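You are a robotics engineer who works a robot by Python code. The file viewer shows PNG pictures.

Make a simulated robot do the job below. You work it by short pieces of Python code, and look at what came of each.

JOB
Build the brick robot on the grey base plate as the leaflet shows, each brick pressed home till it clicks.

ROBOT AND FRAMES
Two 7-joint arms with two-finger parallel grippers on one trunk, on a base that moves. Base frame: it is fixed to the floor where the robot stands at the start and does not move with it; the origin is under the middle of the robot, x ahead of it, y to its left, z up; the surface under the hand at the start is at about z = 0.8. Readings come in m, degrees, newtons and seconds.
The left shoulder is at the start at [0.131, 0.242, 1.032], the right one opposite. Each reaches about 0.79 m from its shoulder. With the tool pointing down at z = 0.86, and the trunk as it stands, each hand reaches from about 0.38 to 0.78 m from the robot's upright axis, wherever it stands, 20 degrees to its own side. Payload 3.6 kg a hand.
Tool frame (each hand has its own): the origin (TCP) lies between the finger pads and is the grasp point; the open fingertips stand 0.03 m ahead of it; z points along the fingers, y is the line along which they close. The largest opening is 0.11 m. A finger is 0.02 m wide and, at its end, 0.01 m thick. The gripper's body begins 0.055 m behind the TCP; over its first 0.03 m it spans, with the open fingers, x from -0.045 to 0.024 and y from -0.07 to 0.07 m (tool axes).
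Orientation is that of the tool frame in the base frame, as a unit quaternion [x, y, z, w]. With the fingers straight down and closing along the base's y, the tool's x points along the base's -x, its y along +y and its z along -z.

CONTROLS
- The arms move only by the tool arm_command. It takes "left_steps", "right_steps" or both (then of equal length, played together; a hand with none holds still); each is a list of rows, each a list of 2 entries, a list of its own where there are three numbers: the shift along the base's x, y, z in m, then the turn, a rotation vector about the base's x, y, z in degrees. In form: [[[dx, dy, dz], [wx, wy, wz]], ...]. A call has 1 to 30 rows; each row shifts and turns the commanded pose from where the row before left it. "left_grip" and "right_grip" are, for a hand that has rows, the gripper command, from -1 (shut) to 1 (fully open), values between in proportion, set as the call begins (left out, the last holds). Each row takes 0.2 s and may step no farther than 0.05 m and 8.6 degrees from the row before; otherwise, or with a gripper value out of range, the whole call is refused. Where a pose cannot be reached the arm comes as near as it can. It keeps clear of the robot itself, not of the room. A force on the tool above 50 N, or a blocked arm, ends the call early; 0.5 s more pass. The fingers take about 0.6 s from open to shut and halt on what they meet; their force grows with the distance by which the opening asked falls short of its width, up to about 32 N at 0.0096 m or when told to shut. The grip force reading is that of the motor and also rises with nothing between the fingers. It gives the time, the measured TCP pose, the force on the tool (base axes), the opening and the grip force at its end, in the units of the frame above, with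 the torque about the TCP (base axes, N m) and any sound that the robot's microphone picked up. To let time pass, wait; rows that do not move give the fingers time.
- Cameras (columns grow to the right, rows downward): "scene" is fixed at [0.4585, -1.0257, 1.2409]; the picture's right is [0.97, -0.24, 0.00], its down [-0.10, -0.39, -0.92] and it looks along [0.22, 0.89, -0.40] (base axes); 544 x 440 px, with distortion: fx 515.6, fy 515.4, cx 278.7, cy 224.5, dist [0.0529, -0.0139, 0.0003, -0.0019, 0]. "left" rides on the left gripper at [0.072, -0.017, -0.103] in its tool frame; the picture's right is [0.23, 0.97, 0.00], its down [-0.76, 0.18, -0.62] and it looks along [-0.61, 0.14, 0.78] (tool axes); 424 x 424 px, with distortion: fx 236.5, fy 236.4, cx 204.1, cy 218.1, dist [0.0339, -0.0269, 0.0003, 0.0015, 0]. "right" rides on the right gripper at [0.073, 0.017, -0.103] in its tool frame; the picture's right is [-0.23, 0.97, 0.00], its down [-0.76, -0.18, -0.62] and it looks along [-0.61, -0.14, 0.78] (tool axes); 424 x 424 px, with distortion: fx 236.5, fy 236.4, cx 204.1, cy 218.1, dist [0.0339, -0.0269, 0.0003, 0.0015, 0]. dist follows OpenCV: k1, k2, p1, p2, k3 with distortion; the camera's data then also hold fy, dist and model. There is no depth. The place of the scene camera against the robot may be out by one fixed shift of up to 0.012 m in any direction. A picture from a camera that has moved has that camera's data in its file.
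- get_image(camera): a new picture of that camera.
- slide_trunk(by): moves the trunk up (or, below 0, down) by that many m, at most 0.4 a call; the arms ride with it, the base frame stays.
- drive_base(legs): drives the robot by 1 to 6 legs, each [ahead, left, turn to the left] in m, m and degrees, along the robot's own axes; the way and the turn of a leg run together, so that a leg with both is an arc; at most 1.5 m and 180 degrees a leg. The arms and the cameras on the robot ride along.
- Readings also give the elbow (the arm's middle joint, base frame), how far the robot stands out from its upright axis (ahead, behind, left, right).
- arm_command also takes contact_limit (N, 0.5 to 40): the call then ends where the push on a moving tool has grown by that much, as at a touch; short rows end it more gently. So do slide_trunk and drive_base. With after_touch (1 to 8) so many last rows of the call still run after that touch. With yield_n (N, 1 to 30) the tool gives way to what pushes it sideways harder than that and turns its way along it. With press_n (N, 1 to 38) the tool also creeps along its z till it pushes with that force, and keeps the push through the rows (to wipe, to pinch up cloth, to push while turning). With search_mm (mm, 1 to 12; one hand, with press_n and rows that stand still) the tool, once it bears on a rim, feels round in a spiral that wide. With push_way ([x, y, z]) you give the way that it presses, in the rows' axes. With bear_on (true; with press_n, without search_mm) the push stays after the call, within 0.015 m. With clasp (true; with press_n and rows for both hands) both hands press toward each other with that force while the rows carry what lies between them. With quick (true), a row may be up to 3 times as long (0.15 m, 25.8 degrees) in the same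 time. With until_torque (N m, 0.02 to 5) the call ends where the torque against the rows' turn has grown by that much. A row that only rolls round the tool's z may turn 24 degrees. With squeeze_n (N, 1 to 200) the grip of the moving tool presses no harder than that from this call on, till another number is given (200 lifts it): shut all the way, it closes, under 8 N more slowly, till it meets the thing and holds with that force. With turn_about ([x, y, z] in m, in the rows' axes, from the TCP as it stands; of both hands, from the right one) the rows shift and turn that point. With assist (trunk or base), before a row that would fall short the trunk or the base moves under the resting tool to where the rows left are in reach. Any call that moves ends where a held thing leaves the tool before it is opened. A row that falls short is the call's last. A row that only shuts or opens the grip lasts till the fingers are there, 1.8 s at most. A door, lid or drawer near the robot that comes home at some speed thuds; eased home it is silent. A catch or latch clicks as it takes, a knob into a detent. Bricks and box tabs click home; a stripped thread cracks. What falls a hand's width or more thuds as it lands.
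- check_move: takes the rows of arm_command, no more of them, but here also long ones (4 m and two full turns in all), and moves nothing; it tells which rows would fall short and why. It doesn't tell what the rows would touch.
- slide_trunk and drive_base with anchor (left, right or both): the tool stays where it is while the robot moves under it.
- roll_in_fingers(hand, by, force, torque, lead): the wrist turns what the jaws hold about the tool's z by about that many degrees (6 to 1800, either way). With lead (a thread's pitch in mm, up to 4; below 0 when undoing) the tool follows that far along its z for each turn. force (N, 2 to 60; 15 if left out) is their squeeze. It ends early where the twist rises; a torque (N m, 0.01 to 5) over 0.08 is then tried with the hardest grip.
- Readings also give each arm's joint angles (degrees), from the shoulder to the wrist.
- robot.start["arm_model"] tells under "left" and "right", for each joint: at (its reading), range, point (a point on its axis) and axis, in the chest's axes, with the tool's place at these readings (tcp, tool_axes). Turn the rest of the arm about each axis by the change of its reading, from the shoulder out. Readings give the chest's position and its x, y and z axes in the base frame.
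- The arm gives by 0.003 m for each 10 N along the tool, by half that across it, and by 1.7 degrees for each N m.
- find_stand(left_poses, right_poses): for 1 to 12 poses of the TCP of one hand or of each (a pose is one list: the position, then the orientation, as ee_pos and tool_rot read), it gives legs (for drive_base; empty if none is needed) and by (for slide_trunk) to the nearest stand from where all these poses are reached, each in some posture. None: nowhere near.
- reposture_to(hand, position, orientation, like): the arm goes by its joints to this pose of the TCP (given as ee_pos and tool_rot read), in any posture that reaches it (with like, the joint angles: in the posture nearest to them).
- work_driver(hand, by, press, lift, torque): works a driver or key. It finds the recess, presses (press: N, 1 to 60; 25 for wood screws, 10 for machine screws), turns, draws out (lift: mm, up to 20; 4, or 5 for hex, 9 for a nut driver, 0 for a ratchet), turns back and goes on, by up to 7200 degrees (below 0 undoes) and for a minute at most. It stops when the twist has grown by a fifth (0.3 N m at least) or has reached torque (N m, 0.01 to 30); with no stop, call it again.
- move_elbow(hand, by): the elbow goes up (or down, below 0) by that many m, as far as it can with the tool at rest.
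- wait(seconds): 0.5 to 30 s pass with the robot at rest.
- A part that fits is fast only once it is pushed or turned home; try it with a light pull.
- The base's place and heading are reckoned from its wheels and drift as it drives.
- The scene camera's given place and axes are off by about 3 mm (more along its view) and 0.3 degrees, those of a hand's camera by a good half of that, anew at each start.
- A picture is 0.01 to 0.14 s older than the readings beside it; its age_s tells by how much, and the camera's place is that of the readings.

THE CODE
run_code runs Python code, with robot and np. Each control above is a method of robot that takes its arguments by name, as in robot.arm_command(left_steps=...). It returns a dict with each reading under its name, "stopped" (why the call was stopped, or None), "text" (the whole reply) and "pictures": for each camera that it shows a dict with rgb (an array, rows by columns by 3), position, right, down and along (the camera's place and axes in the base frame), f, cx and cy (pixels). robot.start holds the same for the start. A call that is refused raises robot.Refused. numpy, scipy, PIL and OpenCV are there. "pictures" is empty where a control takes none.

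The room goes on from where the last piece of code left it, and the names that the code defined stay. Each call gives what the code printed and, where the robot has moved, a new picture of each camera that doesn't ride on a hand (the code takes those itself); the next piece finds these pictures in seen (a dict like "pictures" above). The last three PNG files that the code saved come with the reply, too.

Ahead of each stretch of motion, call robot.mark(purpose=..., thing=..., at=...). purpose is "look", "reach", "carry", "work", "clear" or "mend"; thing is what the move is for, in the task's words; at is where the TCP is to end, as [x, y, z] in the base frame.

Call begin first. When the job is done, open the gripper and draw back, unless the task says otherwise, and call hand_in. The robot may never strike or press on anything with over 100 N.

Request:
begin()

```text
The code runs in /workdir/runs/start0.
time_s: 0.0
left_ee_pos: [0.4211, 0.234, 1.0132]
left_tool_rot: [0.0, 1.0, 0.0, 0.0]
left_contact_force: [0.7, 0.5, 0.5]
left_wrist_torque: [0.01, 0.01, -0.03]
left_finger_gap: 0.1098
left_finger_force: 0.1
left_joint angles: [138.7, 56.6, -90.0, 123.2, 163.7, -127.2, 114.8]
left_elbow: [0.2968, 0.489, 1.1317]
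right_ee_pos: [0.4514, -0.1464, 1.0598]
right_tool_rot: [0.0, 1.0, 0.0, -0.001]
right_contact_force: [0.7, -0.2, 0.7]
right_wrist_torque: [0.03, -0.01, 0.0]
right_finger_gap: 0.1101
right_finger_force: 0.1
right_joint angles: [145.4, 37.7, -93.6, 108.4, -98.1, 122.4, -149.8]
right_elbow: [0.3424, -0.4094, 1.1911]
trunk travel left (down, up): [-0.151, 0.612]
robot x, y, heading: [-0.0029, -0.0007, 0.3]
stands out: [0.508, 0.271, 0.548, 0.471]
chest position: [0.1127, -0.0005, 1.0374]
chest axes: [[0.9502, 0.0, -0.3116], [0.0, 1.0, 0.0], [0.3116, 0.0, 0.9502]]
at 0 s; pictures: scene
```

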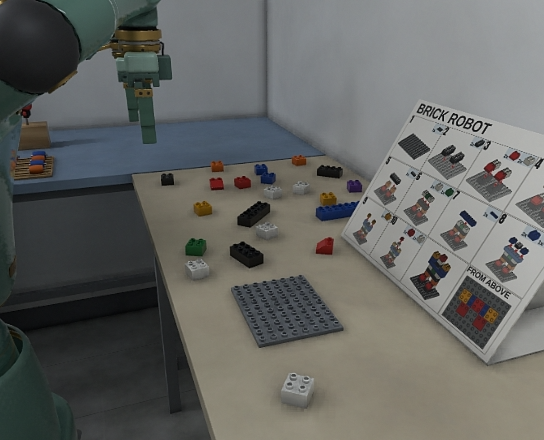

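```python
from PIL import Image
import cv2
print(robot.start.keys())
for c in ['scene','left','right']:
    r=robot.get_image(camera=c)
    p=r['pictures'][c]
    print(c,{k:v for k,v in p.items() if k!='rgb'})
    Image.fromarray(p['rgb']).resize((p['rgb'].shape[1]*2,p['rgb'].shape[0]*2),Image.LANCZOS).save(f'{c}.png')
print(robot.start['arm_model'])
```

```text
dict_keys(['stopped', 'text', 'time_s', 'left_ee_pos', 'left_tool_rot', 'left_contact_force', 'left_wrist_torque', 'left_finger_gap', 'left_finger_force', 'left_joint angles', 'left_elbow', 'right_ee_pos', 'right_tool_rot', 'right_contact_force', 'right_wrist_torque', 'right_finger_gap', 'right_finger_force', 'right_joint angles', 'right_elbow', 'trunk travel left (down, up)', 'robot x, y, heading', 'stands out', 'chest position', 'chest axes', 'pictures', 'arm_model'])
scene {'position': array([ 0.4585, -1.0257,  1.2409]), 'right': array([ 0.9705, -0.2412,  0.    ]), 'down': array([-0.0973, -0.3915, -0.915 ]), 'along': array([ 0.2207,  0.888 , -0.4034]), 'f': 515.6, 'cx': 278.7, 'cy': 224.5, 'fy': 515.4, 'dist': array([ 0.0529, -0.0139,  0.0003, -0.0019,  0.    ]), 'model': 'radial', 'age_s': 0.09}
left {'position': array([0.3501, 0.2164, 1.1173]), 'right': array([-2.283e-01,  9.736e-01,  9.000e-04]), 'down': array([0.7615, 0.178 , 0.6231]), 'along': array([ 0.6065,  0.1429, -0.7821]), 'f': 236.5, 'cx': 204.1, 'cy': 218.1, 'fy': 236.4, 'dist': array([ 0.0339, -0.0269,  0.0003,  0.0015,  0.    ]), 'model': 'radial', 'age_s': 0.121}
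right {'position': array([ 0.3789, -0.1297,  1.1617]), 'right': array([ 2.277e-01,  9.737e-01, -2.000e-04]), 'down': array([ 0.7623, -0.1781,  0.6222]), 'along': array([ 0.6059, -0.1418, -0.7828]), 'f': 236.5, 'cx': 204.1, 'cy': 218.1, 'fy': 236.4, 'dist': array([ 0.0339, -0.0269,  0.0003,  0.0015,  0.    ]), 'model': 'radial', 'age_s': 0.107}
{'left': {'at': [138.73, 56.65, -89.96, 123.2, 163.71, -127.18, 114.79], 'range': [[-66.0, 170.0], [-23.0, 147.0], [-147.0, 147.0], [2.0, 144.0], [-164.0, 164.0], [-164.0, 164.0], [-172.0, 172.0]], 'point': [[0.0192, 0.1736, 0.0001], [0.0192, 0.2417, 0.0001], [0.0532, 0.3198, 0.0388], [0.1483, 0.4862, 0.1475], [0.1901, 0.4133, 0.1952], [0.2414, 0.2336, 0.2539], [0.2585, 0.2336, 0.2016]], 'axis': [[0.0, -1.0, 0.0], [-0.752, 0.0, 0.6591], [-0.3624, -0.8353, -0.4135], [0.7524, -0.0004, -0.6587], [-0.2619, 0.9174, -0.2997], [-0.9032, 0.3625, 0.23], [-0.3118, 0.0001, 0.9501]], 'slides': [False, False, False, False, False, False, False], 'tcp': [0.3006, 0.2336, 0.0734], 'tool_axes': [[-0.9501, -0.0009, -0.3118], [-0.0008, 1.0, -0.0004], [0.3118, -0.0001, -0.9501]]}, 'right': {'at': [145.36, 37.7, -93.64, 108.45, -98.09, 122.35, -149.83], 'range': [[-66.0, 170.0], [-23.0, 147.0], [-147.0, 147.0], [2.0, 144.0], [-164.0, 164.0], [-164.0, 164.0], [-172.0, 172.0]], 'point': [[0.0192, -0.1737, 0.0001], [0.0193, -0.2418, 0.0001], [0.0613, -0.299, 0.061], [0.1711, -0.4095, 0.2169], [0.209, -0.3323, 0.261], [0.2552, -0.1477, 0.3072], [0.2723, -0.1477, 0.255]], 'axis': [[0.0, -1.0, 0.0], [0.8231, 0.0, -0.5679], [0.4494, -0.6116, 0.6512], [-0.7994, 0.0502, 0.5988], [0.2362, 0.9426, 0.2362], [-0.2582, 0.7485, -0.6109], [0.3112, -0.0001, -0.9504]], 'slides': [False, False, False, False, False, False, False], 'tcp': [0.3143, -0.1477, 0.1267], 'tool_axes':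 [[-0.9504, -0.0003, -0.3112], [-0.0002, 1.0, -0.0001], [0.3112, -0.0001, -0.9504]]}}
at 0 s; pictures: scene.png, left.png, right.png
```

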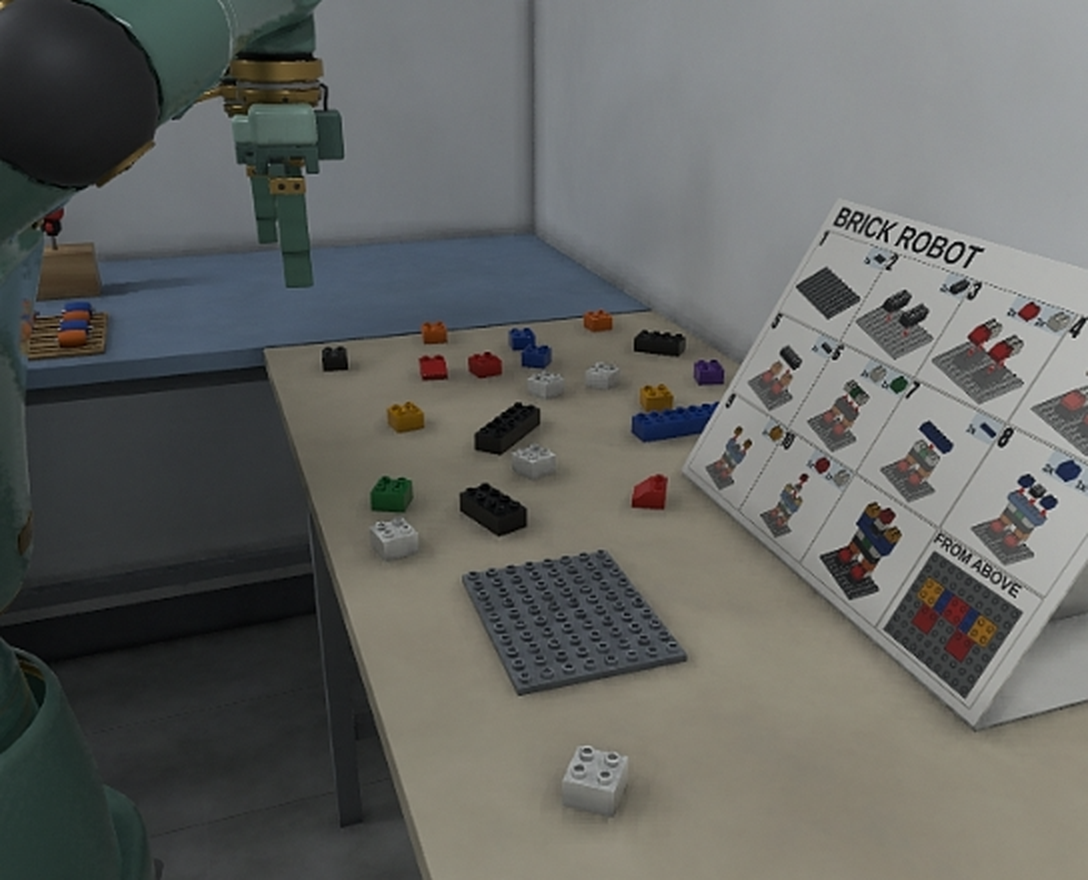

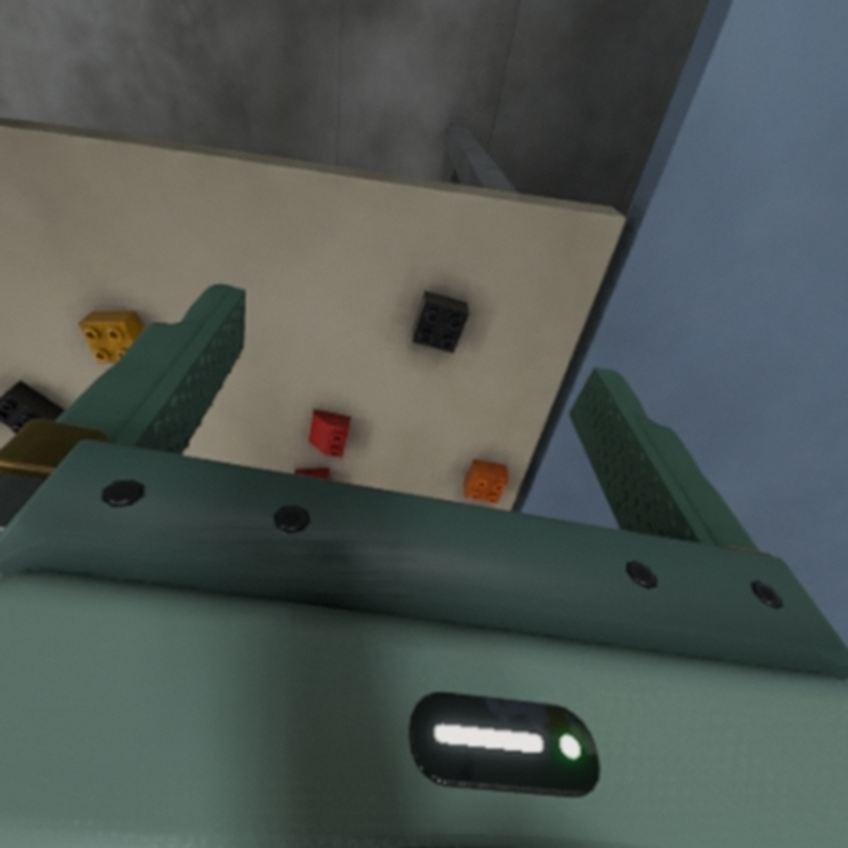

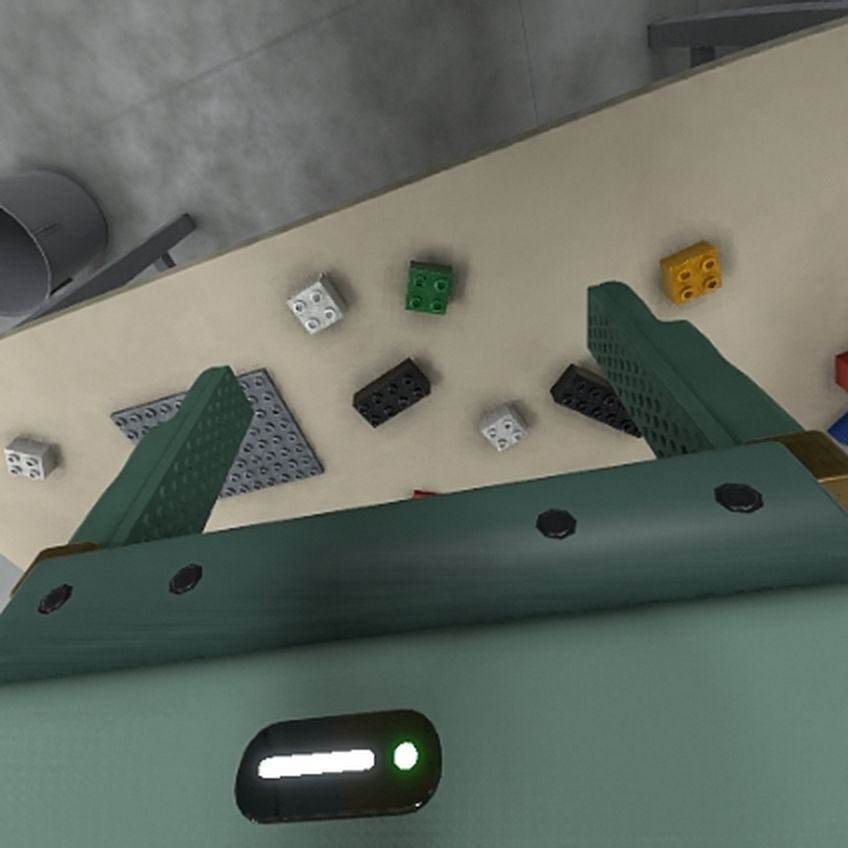

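```python
def grab(c,n=1):
    ims=[];
    for i in range(n):
        p=robot.get_image(camera=c)['pictures'][c]; ims.append(p['rgb'].astype(np.float32))
    p=dict(p); p['rgb']=np.mean(ims,0); return p
def save(im,name,s=1):
    im=np.clip(im,0,255).astype(np.uint8)
    if s!=1: im=cv2.resize(im,None,fx=s,fy=s,interpolation=cv2.INTER_CUBIC)
    Image.fromarray(im).save(name)
def Kof(p): return np.array([[p['f'],0,p['cx']],[0,p['fy'],p['cy']],[0,0,1]])
def Rof(p): 
    R=np.array([p['right'],p['down'],p['along']]); u,s,vt=np.linalg.svd(R); return u@vt
def ray(p,uv):
    uv=np.array(uv,float).reshape(-1,1,2)
    n=cv2.undistortPoints(uv,Kof(p),np.array(p['dist'])).reshape(-1,2)
    d=np.c_[n,np.ones(len(n))]@Rof(p)
    return d/np.linalg.norm(d,axis=1)[:,None]
def onz(p,uv,z):
    d=ray(p,uv); t=(z-p['position'][2])/d[:,2]
    return p['position']+d*t[:,None]
def proj(p,P):
    P=np.array(P,float).reshape(-1,3); Q=(P-p['position'])@Rof(p).T
    x=Q[:,0]/Q[:,2]; y=Q[:,1]/Q[:,2]; k1,k2,p1,p2,k3=p['dist']; r2=x*x+y*y
    f=1+k1*r2+k2*r2*r2+k3*r2**3
    xd=x*f+2*p1*x*y+p2*(r2+2*x*x); yd=y*f+p1*(r2+2*y*y)+2*p2*x*y
    return np.c_[p['f']*xd+p['cx'],p['fy']*yd+p['cy']]
S0=grab('scene',12); L0=grab('left',6); R0=grab('right',6)
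save(S0['rgb'][90:375,330:544],'a.png',5)
save(S0['rgb'][140:300,140:380],'b.png',5)
save(S0['rgb'][260:420,210:370],'c.png',6)
```

```text
at 0 s; pictures: a.png, b.png, c.png
```

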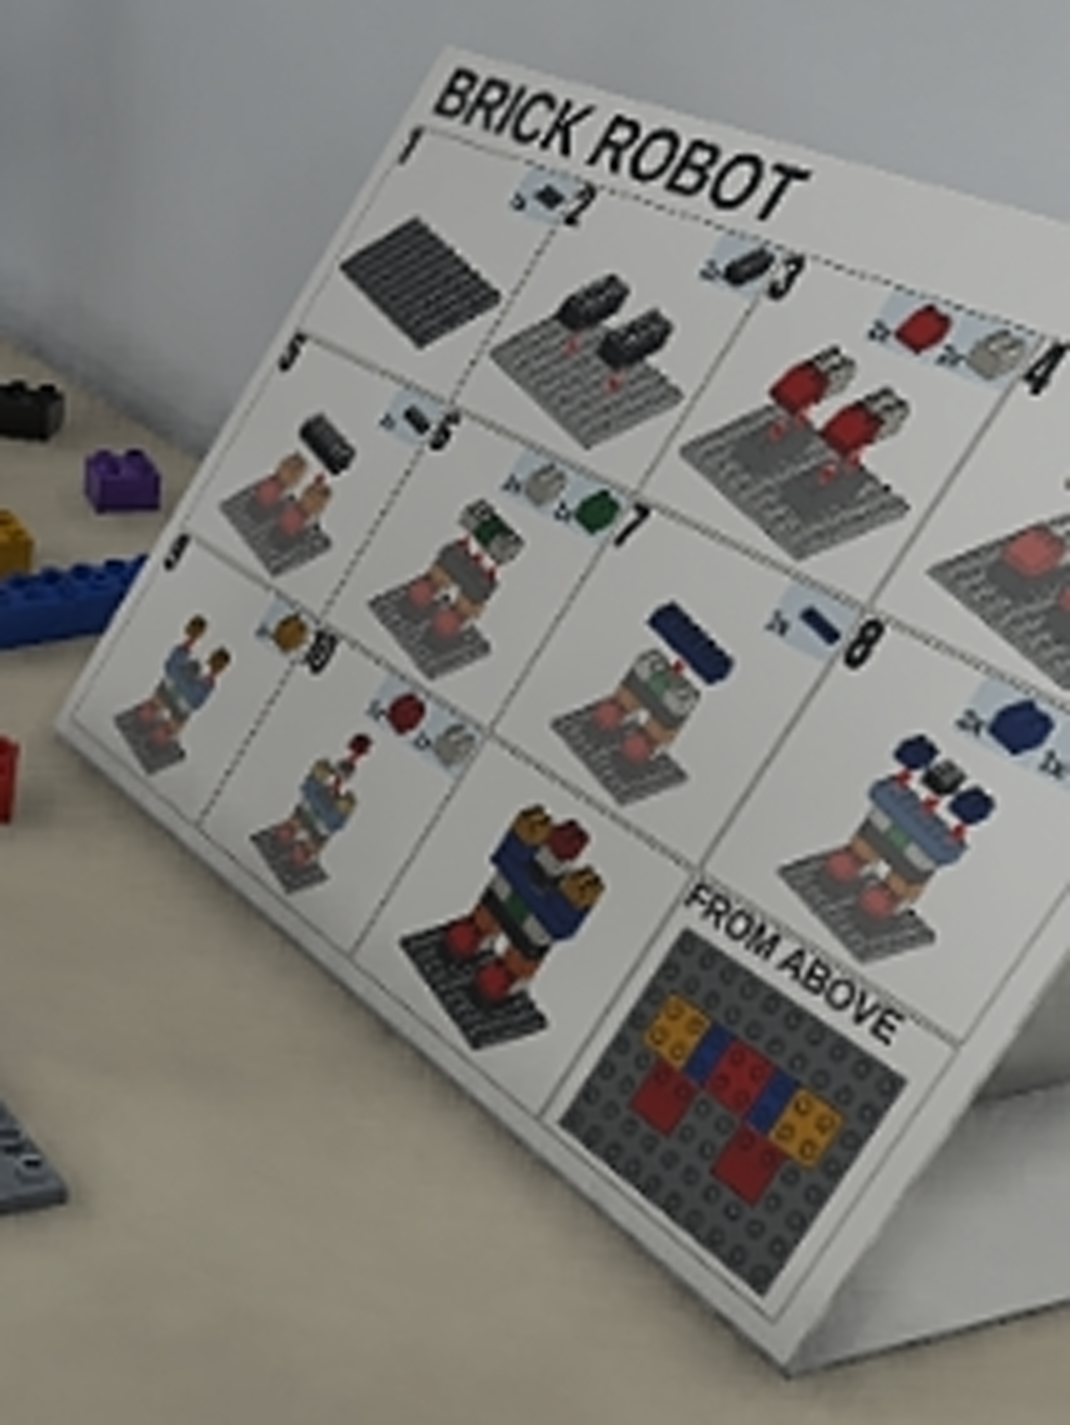

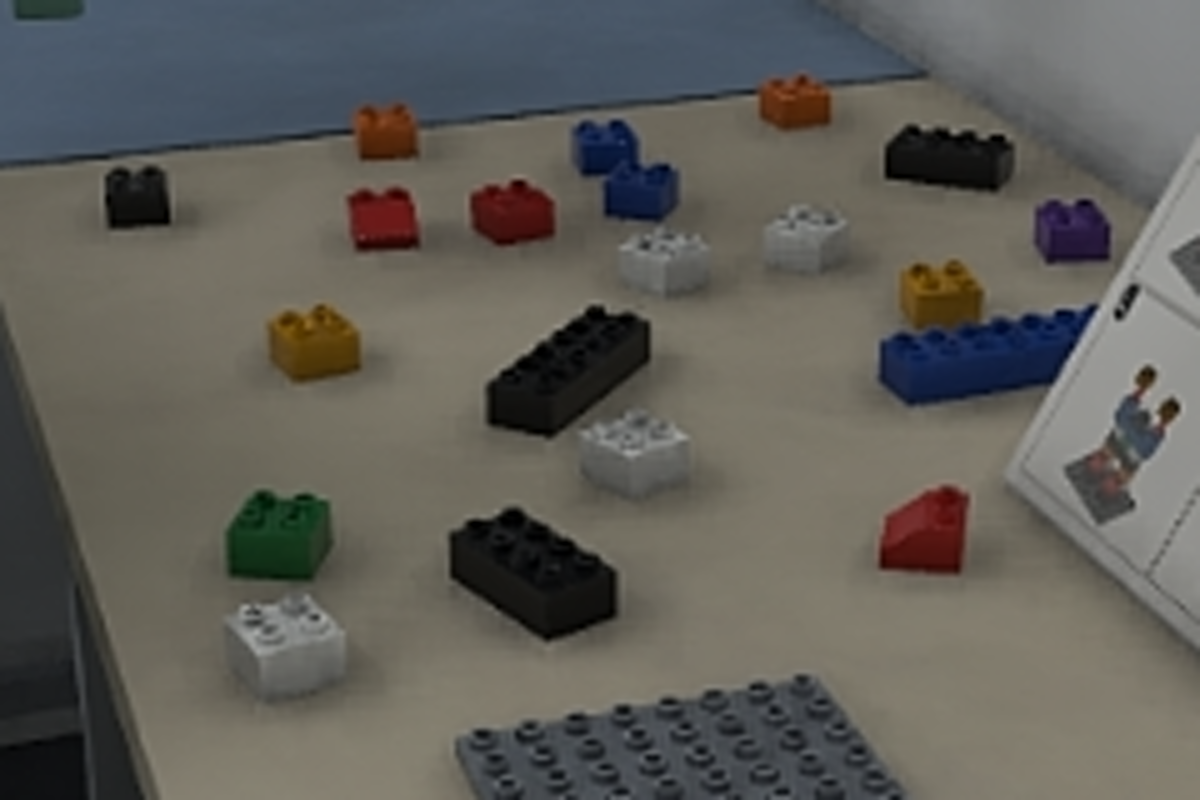

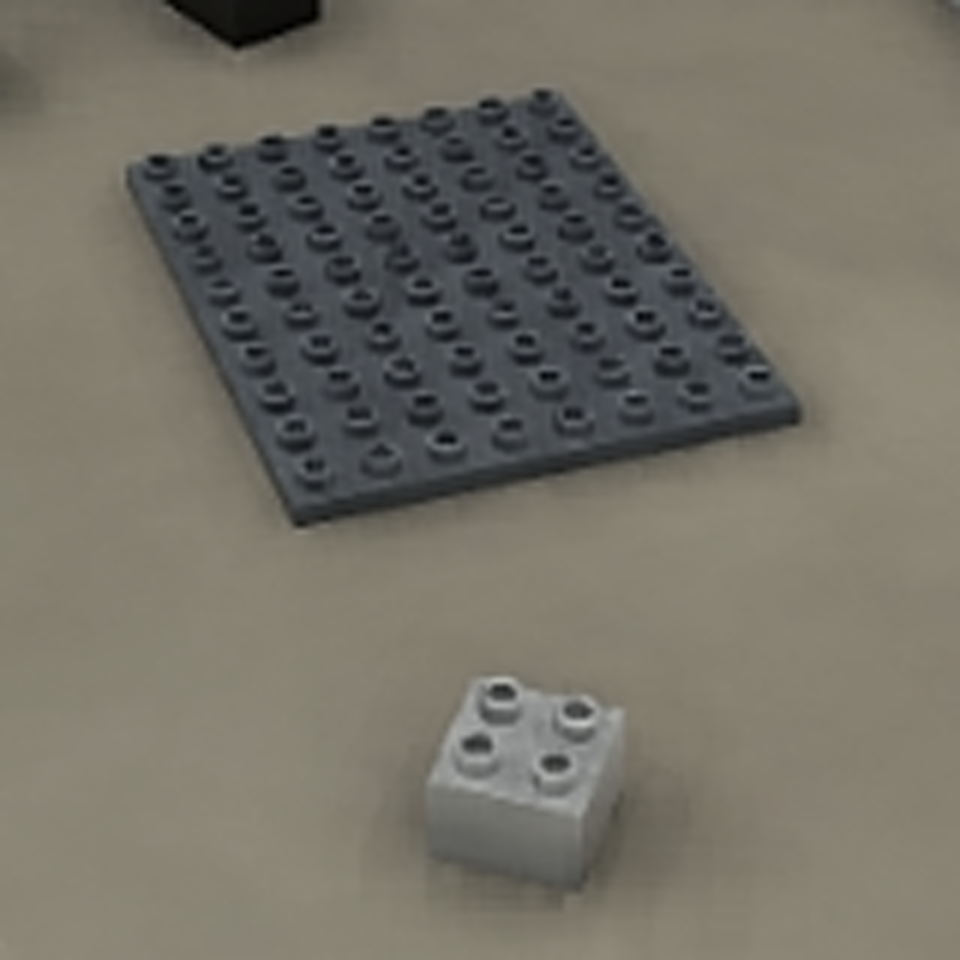

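```python
def tri(obs):
    A=np.zeros((3,3)); b=np.zeros(3)
    for p,uv in obs:
        d=ray(p,uv)[0]; M=np.eye(3)-np.outer(d,d); A+=M; b+=M@p['position']
    X=np.linalg.solve(A,b)
    return X,[np.round(proj(p,X)[0]-uv,1) for p,uv in obs]
def c2(u,v,x0,y0,s): return np.array([(u+.5)/s-.5+x0,(v+.5)/s-.5+y0])
np.set_printoptions(precision=4,suppress=True,linewidth=150)
pc=[c2(*q,210,260,6) for q in [(127,168),(556,90),(802,405),(297,510)]]
for z in [0.79,0.8,0.81]:
    P=onz(S0,pc,z); print(z,P,np.linalg.norm(P-np.roll(P,1,0),axis=1))
print(tri([(S0,pc[0]),(R0,c2(265,369,0,0,2))]))
print(tri([(S0,pc[1]),(R0,c2(324,469,0,0,2))]))
print(tri([(S0,pc[3]),(R0,c2(111,413,0,0,2))]))
lf=[c2(*q,330,90,5) for q in [(55,735),(790,1375)]]
print(onz(S0,lf,0.8))
def ortho(p,xr,yr,z,res=0.0005):
    xs=np.arange(xr[1],xr[0],-res); ys=np.arange(yr[1],yr[0],-res)
    X,Y=np.meshgrid(xs,ys,indexing='ij')
    uv=proj(p,np.c_[X.ravel(),Y.ravel(),np.full(X.size,z)]).reshape(X.shape+(2,)).astype(np.float32)
    return cv2.remap(p['rgb'].astype(np.float32),uv[...,0],uv[...,1],cv2.INTER_CUBIC)
def gridded(im,xr,yr,res,step=0.05):
    im=np.clip(im,0,255).astype(np.uint8).copy()
    for x in np.arange(np.ceil(xr[0]/step)*step,xr[1],step):
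        r=int((xr[1]-x)/res); cv2.line(im,(0,r),(im.shape[1],r),(0,255,255),1); cv2.putText(im,f'{x:.2f}',(2,r-2),0,0.4,(255,255,0),1)
    for y in np.arange(np.ceil(yr[0]/step)*step,yr[1],step):
        c=int((yr[1]-y)/res); cv2.line(im,(c,0),(c,im.shape[0]),(0,255,255),1); cv2.putText(im,f'{y:.2f}',(c+2,12),0,0.4,(255,255,0),1)
    return im
xr=(0.35,0.95);yr=(-0.6,0.45)
save(gridded(ortho(S0,xr,yr,0.819,0.0008),xr,yr,0.0008),'a.png')
save(gridded(ortho(R0,xr,yr,0.819,0.0008),xr,yr,0.0008),'b.png')
save(gridded(ortho(L0,xr,yr,0.819,0.0008),xr,yr,0.0008),'c.png')
```

```text
0.79 [[ 0.5624 -0.2708  0.79  ]
 [ 0.6926 -0.2573  0.79  ]
 [ 0.7072 -0.4245  0.79  ]
 [ 0.5767 -0.4355  0.79  ]] [0.1653 0.1309 0.1678 0.131 ]
0.8 [[ 0.5601 -0.2876  0.8   ]
 [ 0.6874 -0.2743  0.8   ]
 [ 0.7017 -0.4378  0.8   ]
 [ 0.574  -0.4486  0.8   ]] [0.1616 0.128  0.1641 0.1281]
0.81 [[ 0.5578 -0.3043  0.81  ]
 [ 0.6822 -0.2913  0.81  ]
 [ 0.6962 -0.4511  0.81  ]
 [ 0.5714 -0.4617  0.81  ]] [0.158  0.1251 0.1604 0.1252]
(array([ 0.5565, -0.2982,  0.8053]), [array([-1.3,  0.7]), array([0.5, 1.3])])
(array([ 0.6804, -0.2881,  0.8057]), [array([-1.6,  1.5]), array([0.5, 1.7])])
(array([ 0.5695, -0.4563,  0.8044]), [array([-2.1,  1.3]), array([0.8, 1.7])])
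[[ 0.806  -0.1438  0.8   ]
 [ 0.855  -0.5602  0.8   ]]
at 0 s; pictures: a.png, b.png, c.png
```

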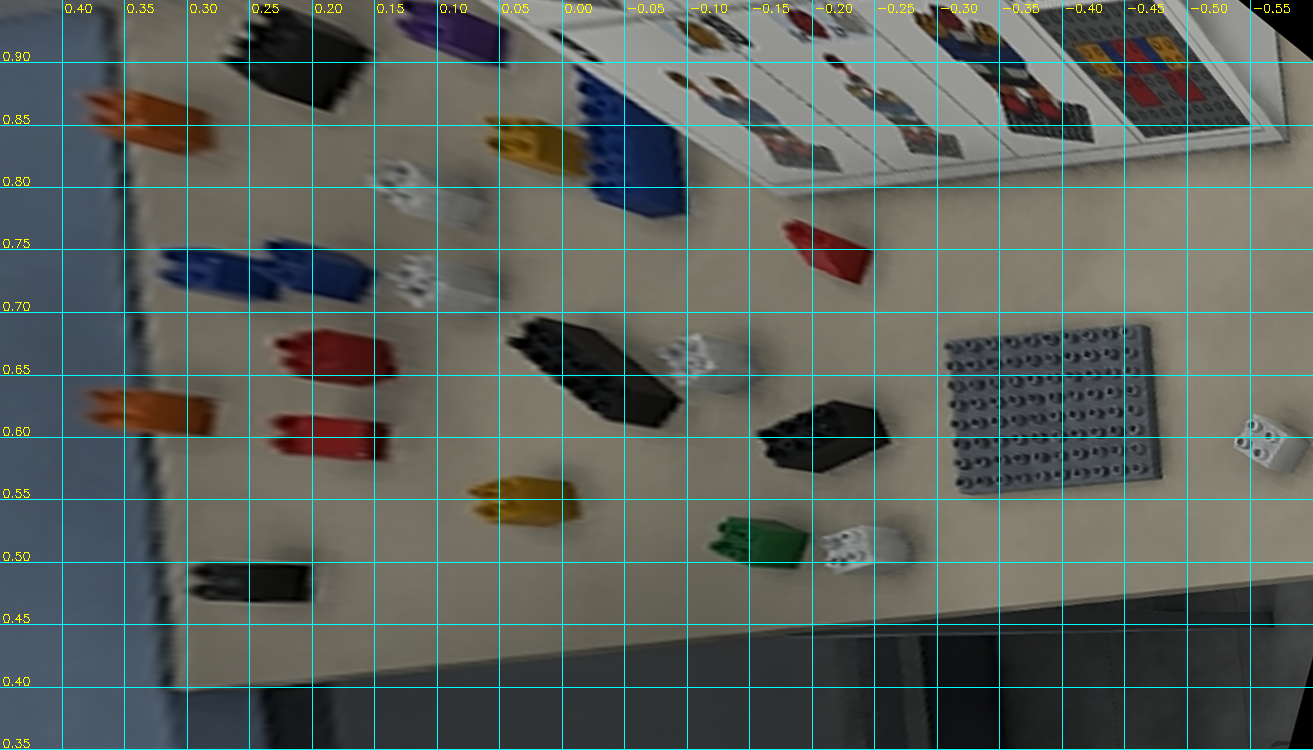

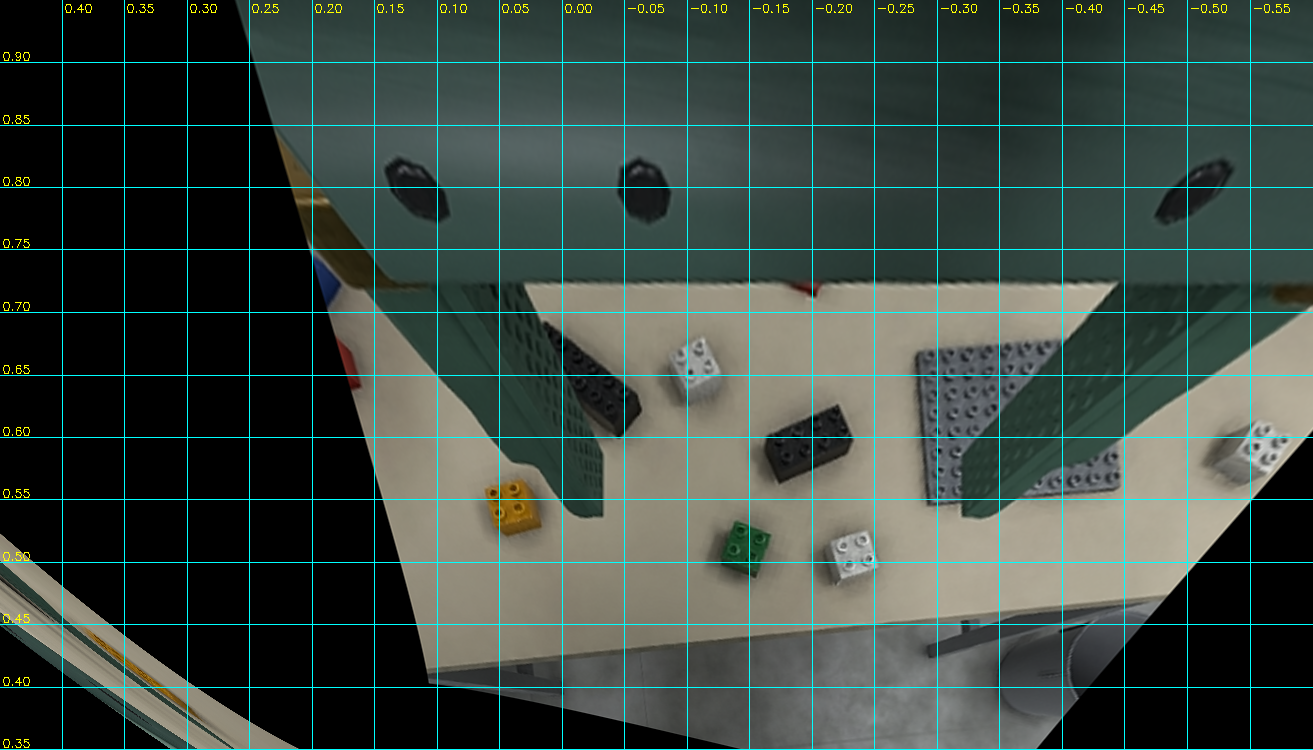

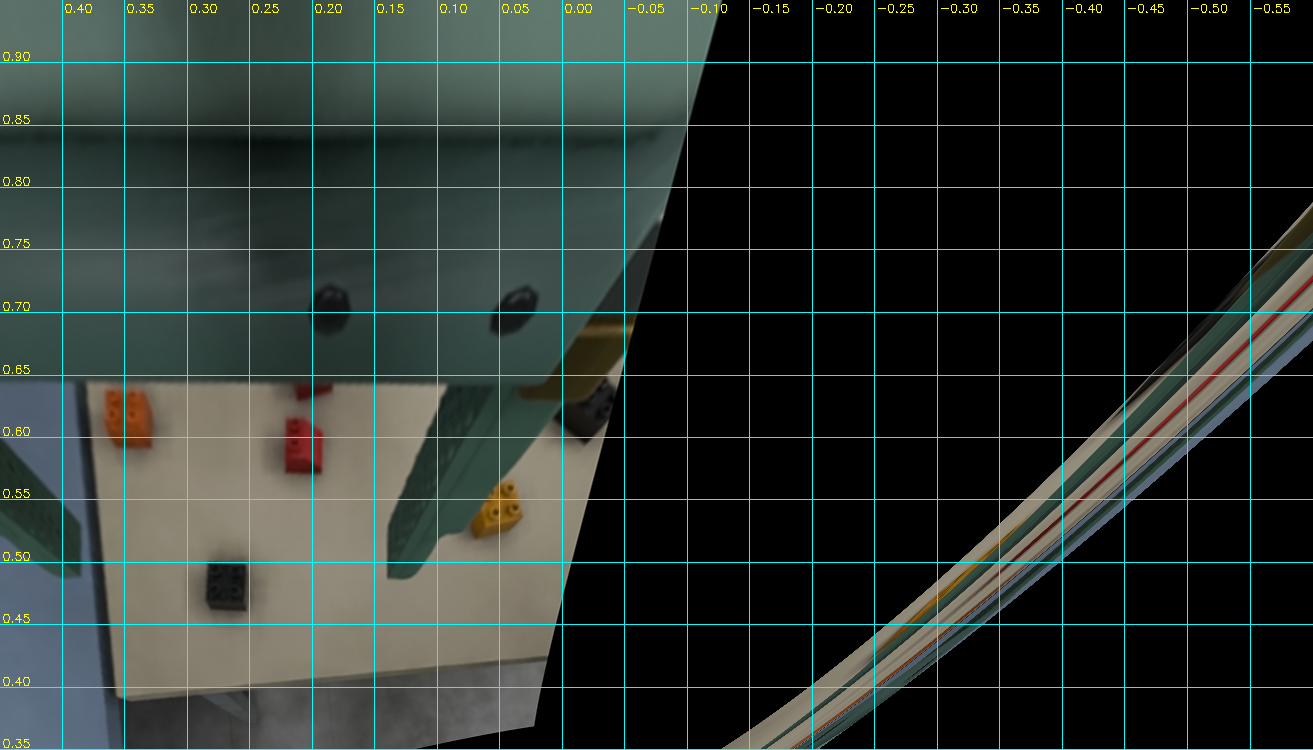

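```python
A=onz(S0,lf[0],0.8)[0]; B=onz(S0,lf[1],0.8)[0]
e=(B-A)/np.linalg.norm(B-A); W=np.linalg.norm(B-A)
d=ray(S0,c2(448,45,330,90,5))[0]
t=((A-S0['position'])@e)/(d@e); T=S0['position']+t*d
print(A,B,T,W,np.linalg.norm(T-A))
up=(T-A)/np.linalg.norm(T-A); H=np.linalg.norm(T-A)
def planeview(p,O,ex,ey,xr,yr,res):
    xs=np.arange(xr[0],xr[1],res); ys=np.arange(yr[1],yr[0],-res)
    X,Y=np.meshgrid(xs,ys)
    P=O+X.reshape(-1,1)*ex+Y.reshape(-1,1)*ey
    uv=proj(p,P).reshape(X.shape+(2,)).astype(np.float32)
    return cv2.remap(p['rgb'].astype(np.float32),uv[...,0],uv[...,1],cv2.INTER_CUBIC)
LA,Le,Lup=A,e,up
save(planeview(S0,A,e,up,(0,W),(0,H),0.0003)*1.3,'a.png')
save(planeview(S0,A,e,up,(W*0.5,W),(0,H*0.35),0.00015)*1.5,'b.png')
```

```text
[ 0.806  -0.1438  0.8   ] [ 0.855  -0.5602  0.8   ] [ 0.956  -0.1262  1.0634] 0.41924198255434136 0.3036062170129485
at 0 s; pictures: a.png, b.png
```

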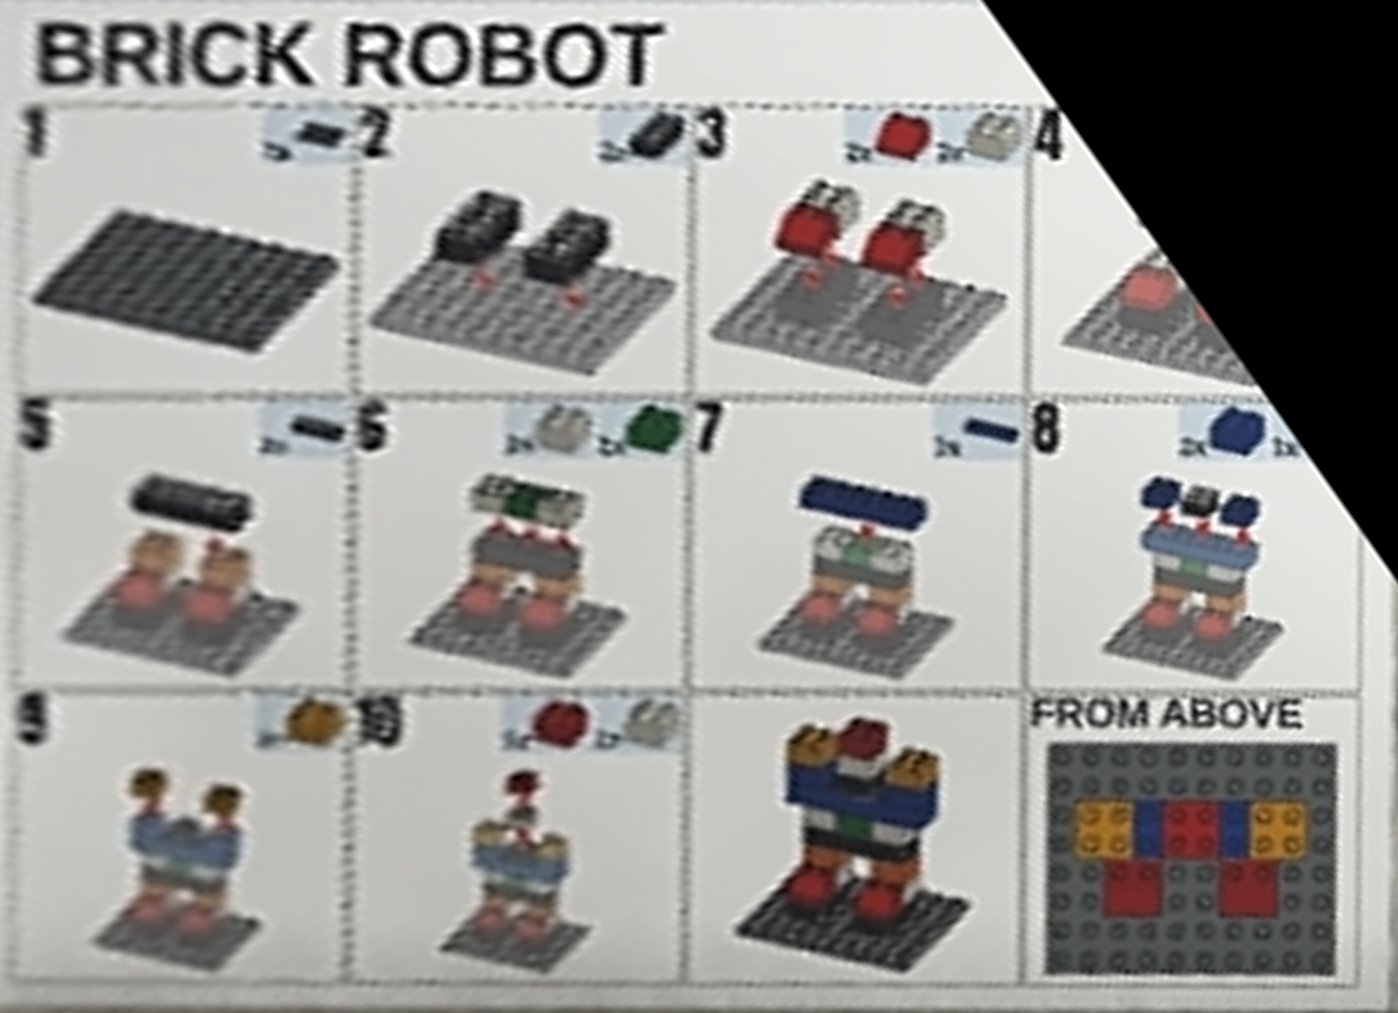

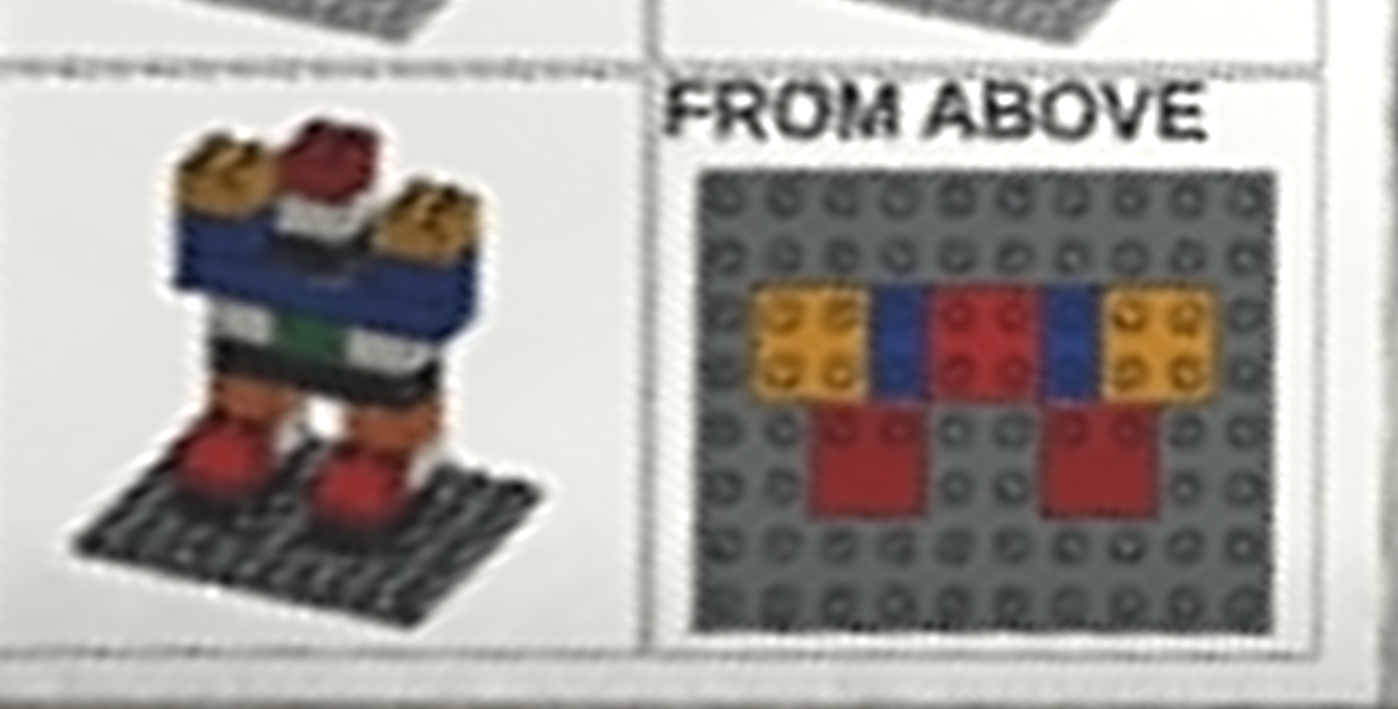

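```python
from scipy.spatial.transform import Rotation as Rot
def qyaw(psi): 
    a=np.radians(psi)/2; return [-np.sin(a),np.cos(a),0,0]
def pose(x,y,z,psi): return [float(v) for v in [x,y,z]+qyaw(psi)]
LP=[pose(0.905,0.22,0.836,-30),pose(0.85,0.355,0.836,15),pose(0.905,0.22,0.92,-30),pose(0.85,0.355,0.92,15),pose(0.84,-0.04,0.836,0),pose(0.48,0.268,0.836,0),
    pose(0.625,-0.40,0.84,5.8),pose(0.64,-0.42,1.02,-84),pose(0.64,-0.42,0.9,-84),pose(0.64,-0.33,0.9,5.8)]
RP=[pose(0.59,-0.56,0.836,-20),pose(0.505,-0.232,0.836,10),pose(0.51,-0.147,0.836,-15),pose(0.625,-0.40,0.84,5.8),pose(0.64,-0.42,1.02,95.8),pose(0.74,-0.2,0.836,60)]
r=robot.find_stand(left_poses=LP,right_poses=RP); print(r['text'])
r=robot.find_stand(left_poses=LP); print(r['text'])
r=robot.find_stand(right_poses=RP); print(r['text'])
print(r.keys())
```

```text
legs: None
by: None
legs: [[0.225, 0.0, 0.0], [0.0, 0.0, -60.0]]
by: 0.0
legs: [[0.075, 0.0, 0.0], [0.0, 0.0, 15.0]]
by: 0.0
dict_keys(['stopped', 'text', 'legs', 'by', 'pictures'])
at 0 s; pictures: scene
```

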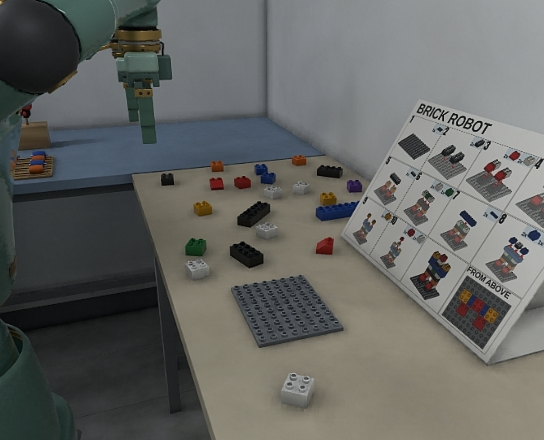

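```python
for uv in [(22,150),(12,180),(14,220),(16,270),(8,300),(10,325),(35,345),(45,380),(70,405),(80,435)]:
    d=ray(S0,uv)[0]
    print(uv,[ (S0['position']+d*(y-S0['position'][1])/d[1]).round(3) for y in (-0.1,0,0.1)])
print('leg foot scene',onz(S0,(174,412),0))
print('left cam leg foot',onz(L0,(229,64),0))
print('right cam',onz(R0,[(95,108),(325,17),(85,133),(30,110)],0))
save(np.clip(S0['rgb'][0:440,0:240]*1.8,0,255),'a.png',3)
save(np.clip(R0['rgb'][0:200,:]*1.5,0,255),'b.png',3)
save(np.clip(L0['rgb'][0:200,:]*1.5,0,255),'c.png',3)
```

```text
(22, 150) [array([ 0.248, -0.1  ,  1.003]), array([0.226, 0.   , 0.977]), array([0.203, 0.1  , 0.952])]
(12, 180) [array([ 0.223, -0.1  ,  0.952]), array([0.198, 0.   , 0.921]), array([0.173, 0.1  , 0.89 ])]
(14, 220) [array([ 0.213, -0.1  ,  0.88 ]), array([0.186, 0.   , 0.841]), array([0.16 , 0.1  , 0.802])]
(16, 270) [array([ 0.198, -0.1  ,  0.782]), array([0.17 , 0.   , 0.733]), array([0.141, 0.1  , 0.683])]
(8, 300) [array([ 0.174, -0.1  ,  0.723]), array([0.143, 0.   , 0.667]), array([0.112, 0.1  , 0.611])]
(10, 325) [array([ 0.167, -0.1  ,  0.669]), array([0.136, 0.   , 0.607]), array([0.104, 0.1  , 0.545])]
(35, 345) [array([ 0.201, -0.1  ,  0.616]), array([0.173, 0.   , 0.549]), array([0.145, 0.1  , 0.481])]
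(45, 380) [array([ 0.205, -0.1  ,  0.53 ]), array([0.178, 0.   , 0.453]), array([0.15 , 0.1  , 0.377])]
(70, 405) [array([ 0.241, -0.1  ,  0.457]), array([0.218, 0.   , 0.372]), array([0.194, 0.1  , 0.288])]
(80, 435) [array([ 0.249, -0.1  ,  0.373]), array([0.227, 0.   , 0.279]), array([0.204, 0.1  , 0.185])]
leg foot scene [[0.4428 0.3207 0.    ]]
left cam leg foot [[0.4359 0.338  0.    ]]
right cam [[ 0.5408 -0.6787  0.    ]
 [ 0.448   0.3149  0.    ]
 [ 0.6324 -0.7833  0.    ]
 [ 0.4807 -0.9731  0.    ]]
at 0 s; pictures: a.png, b.png, c.png
```

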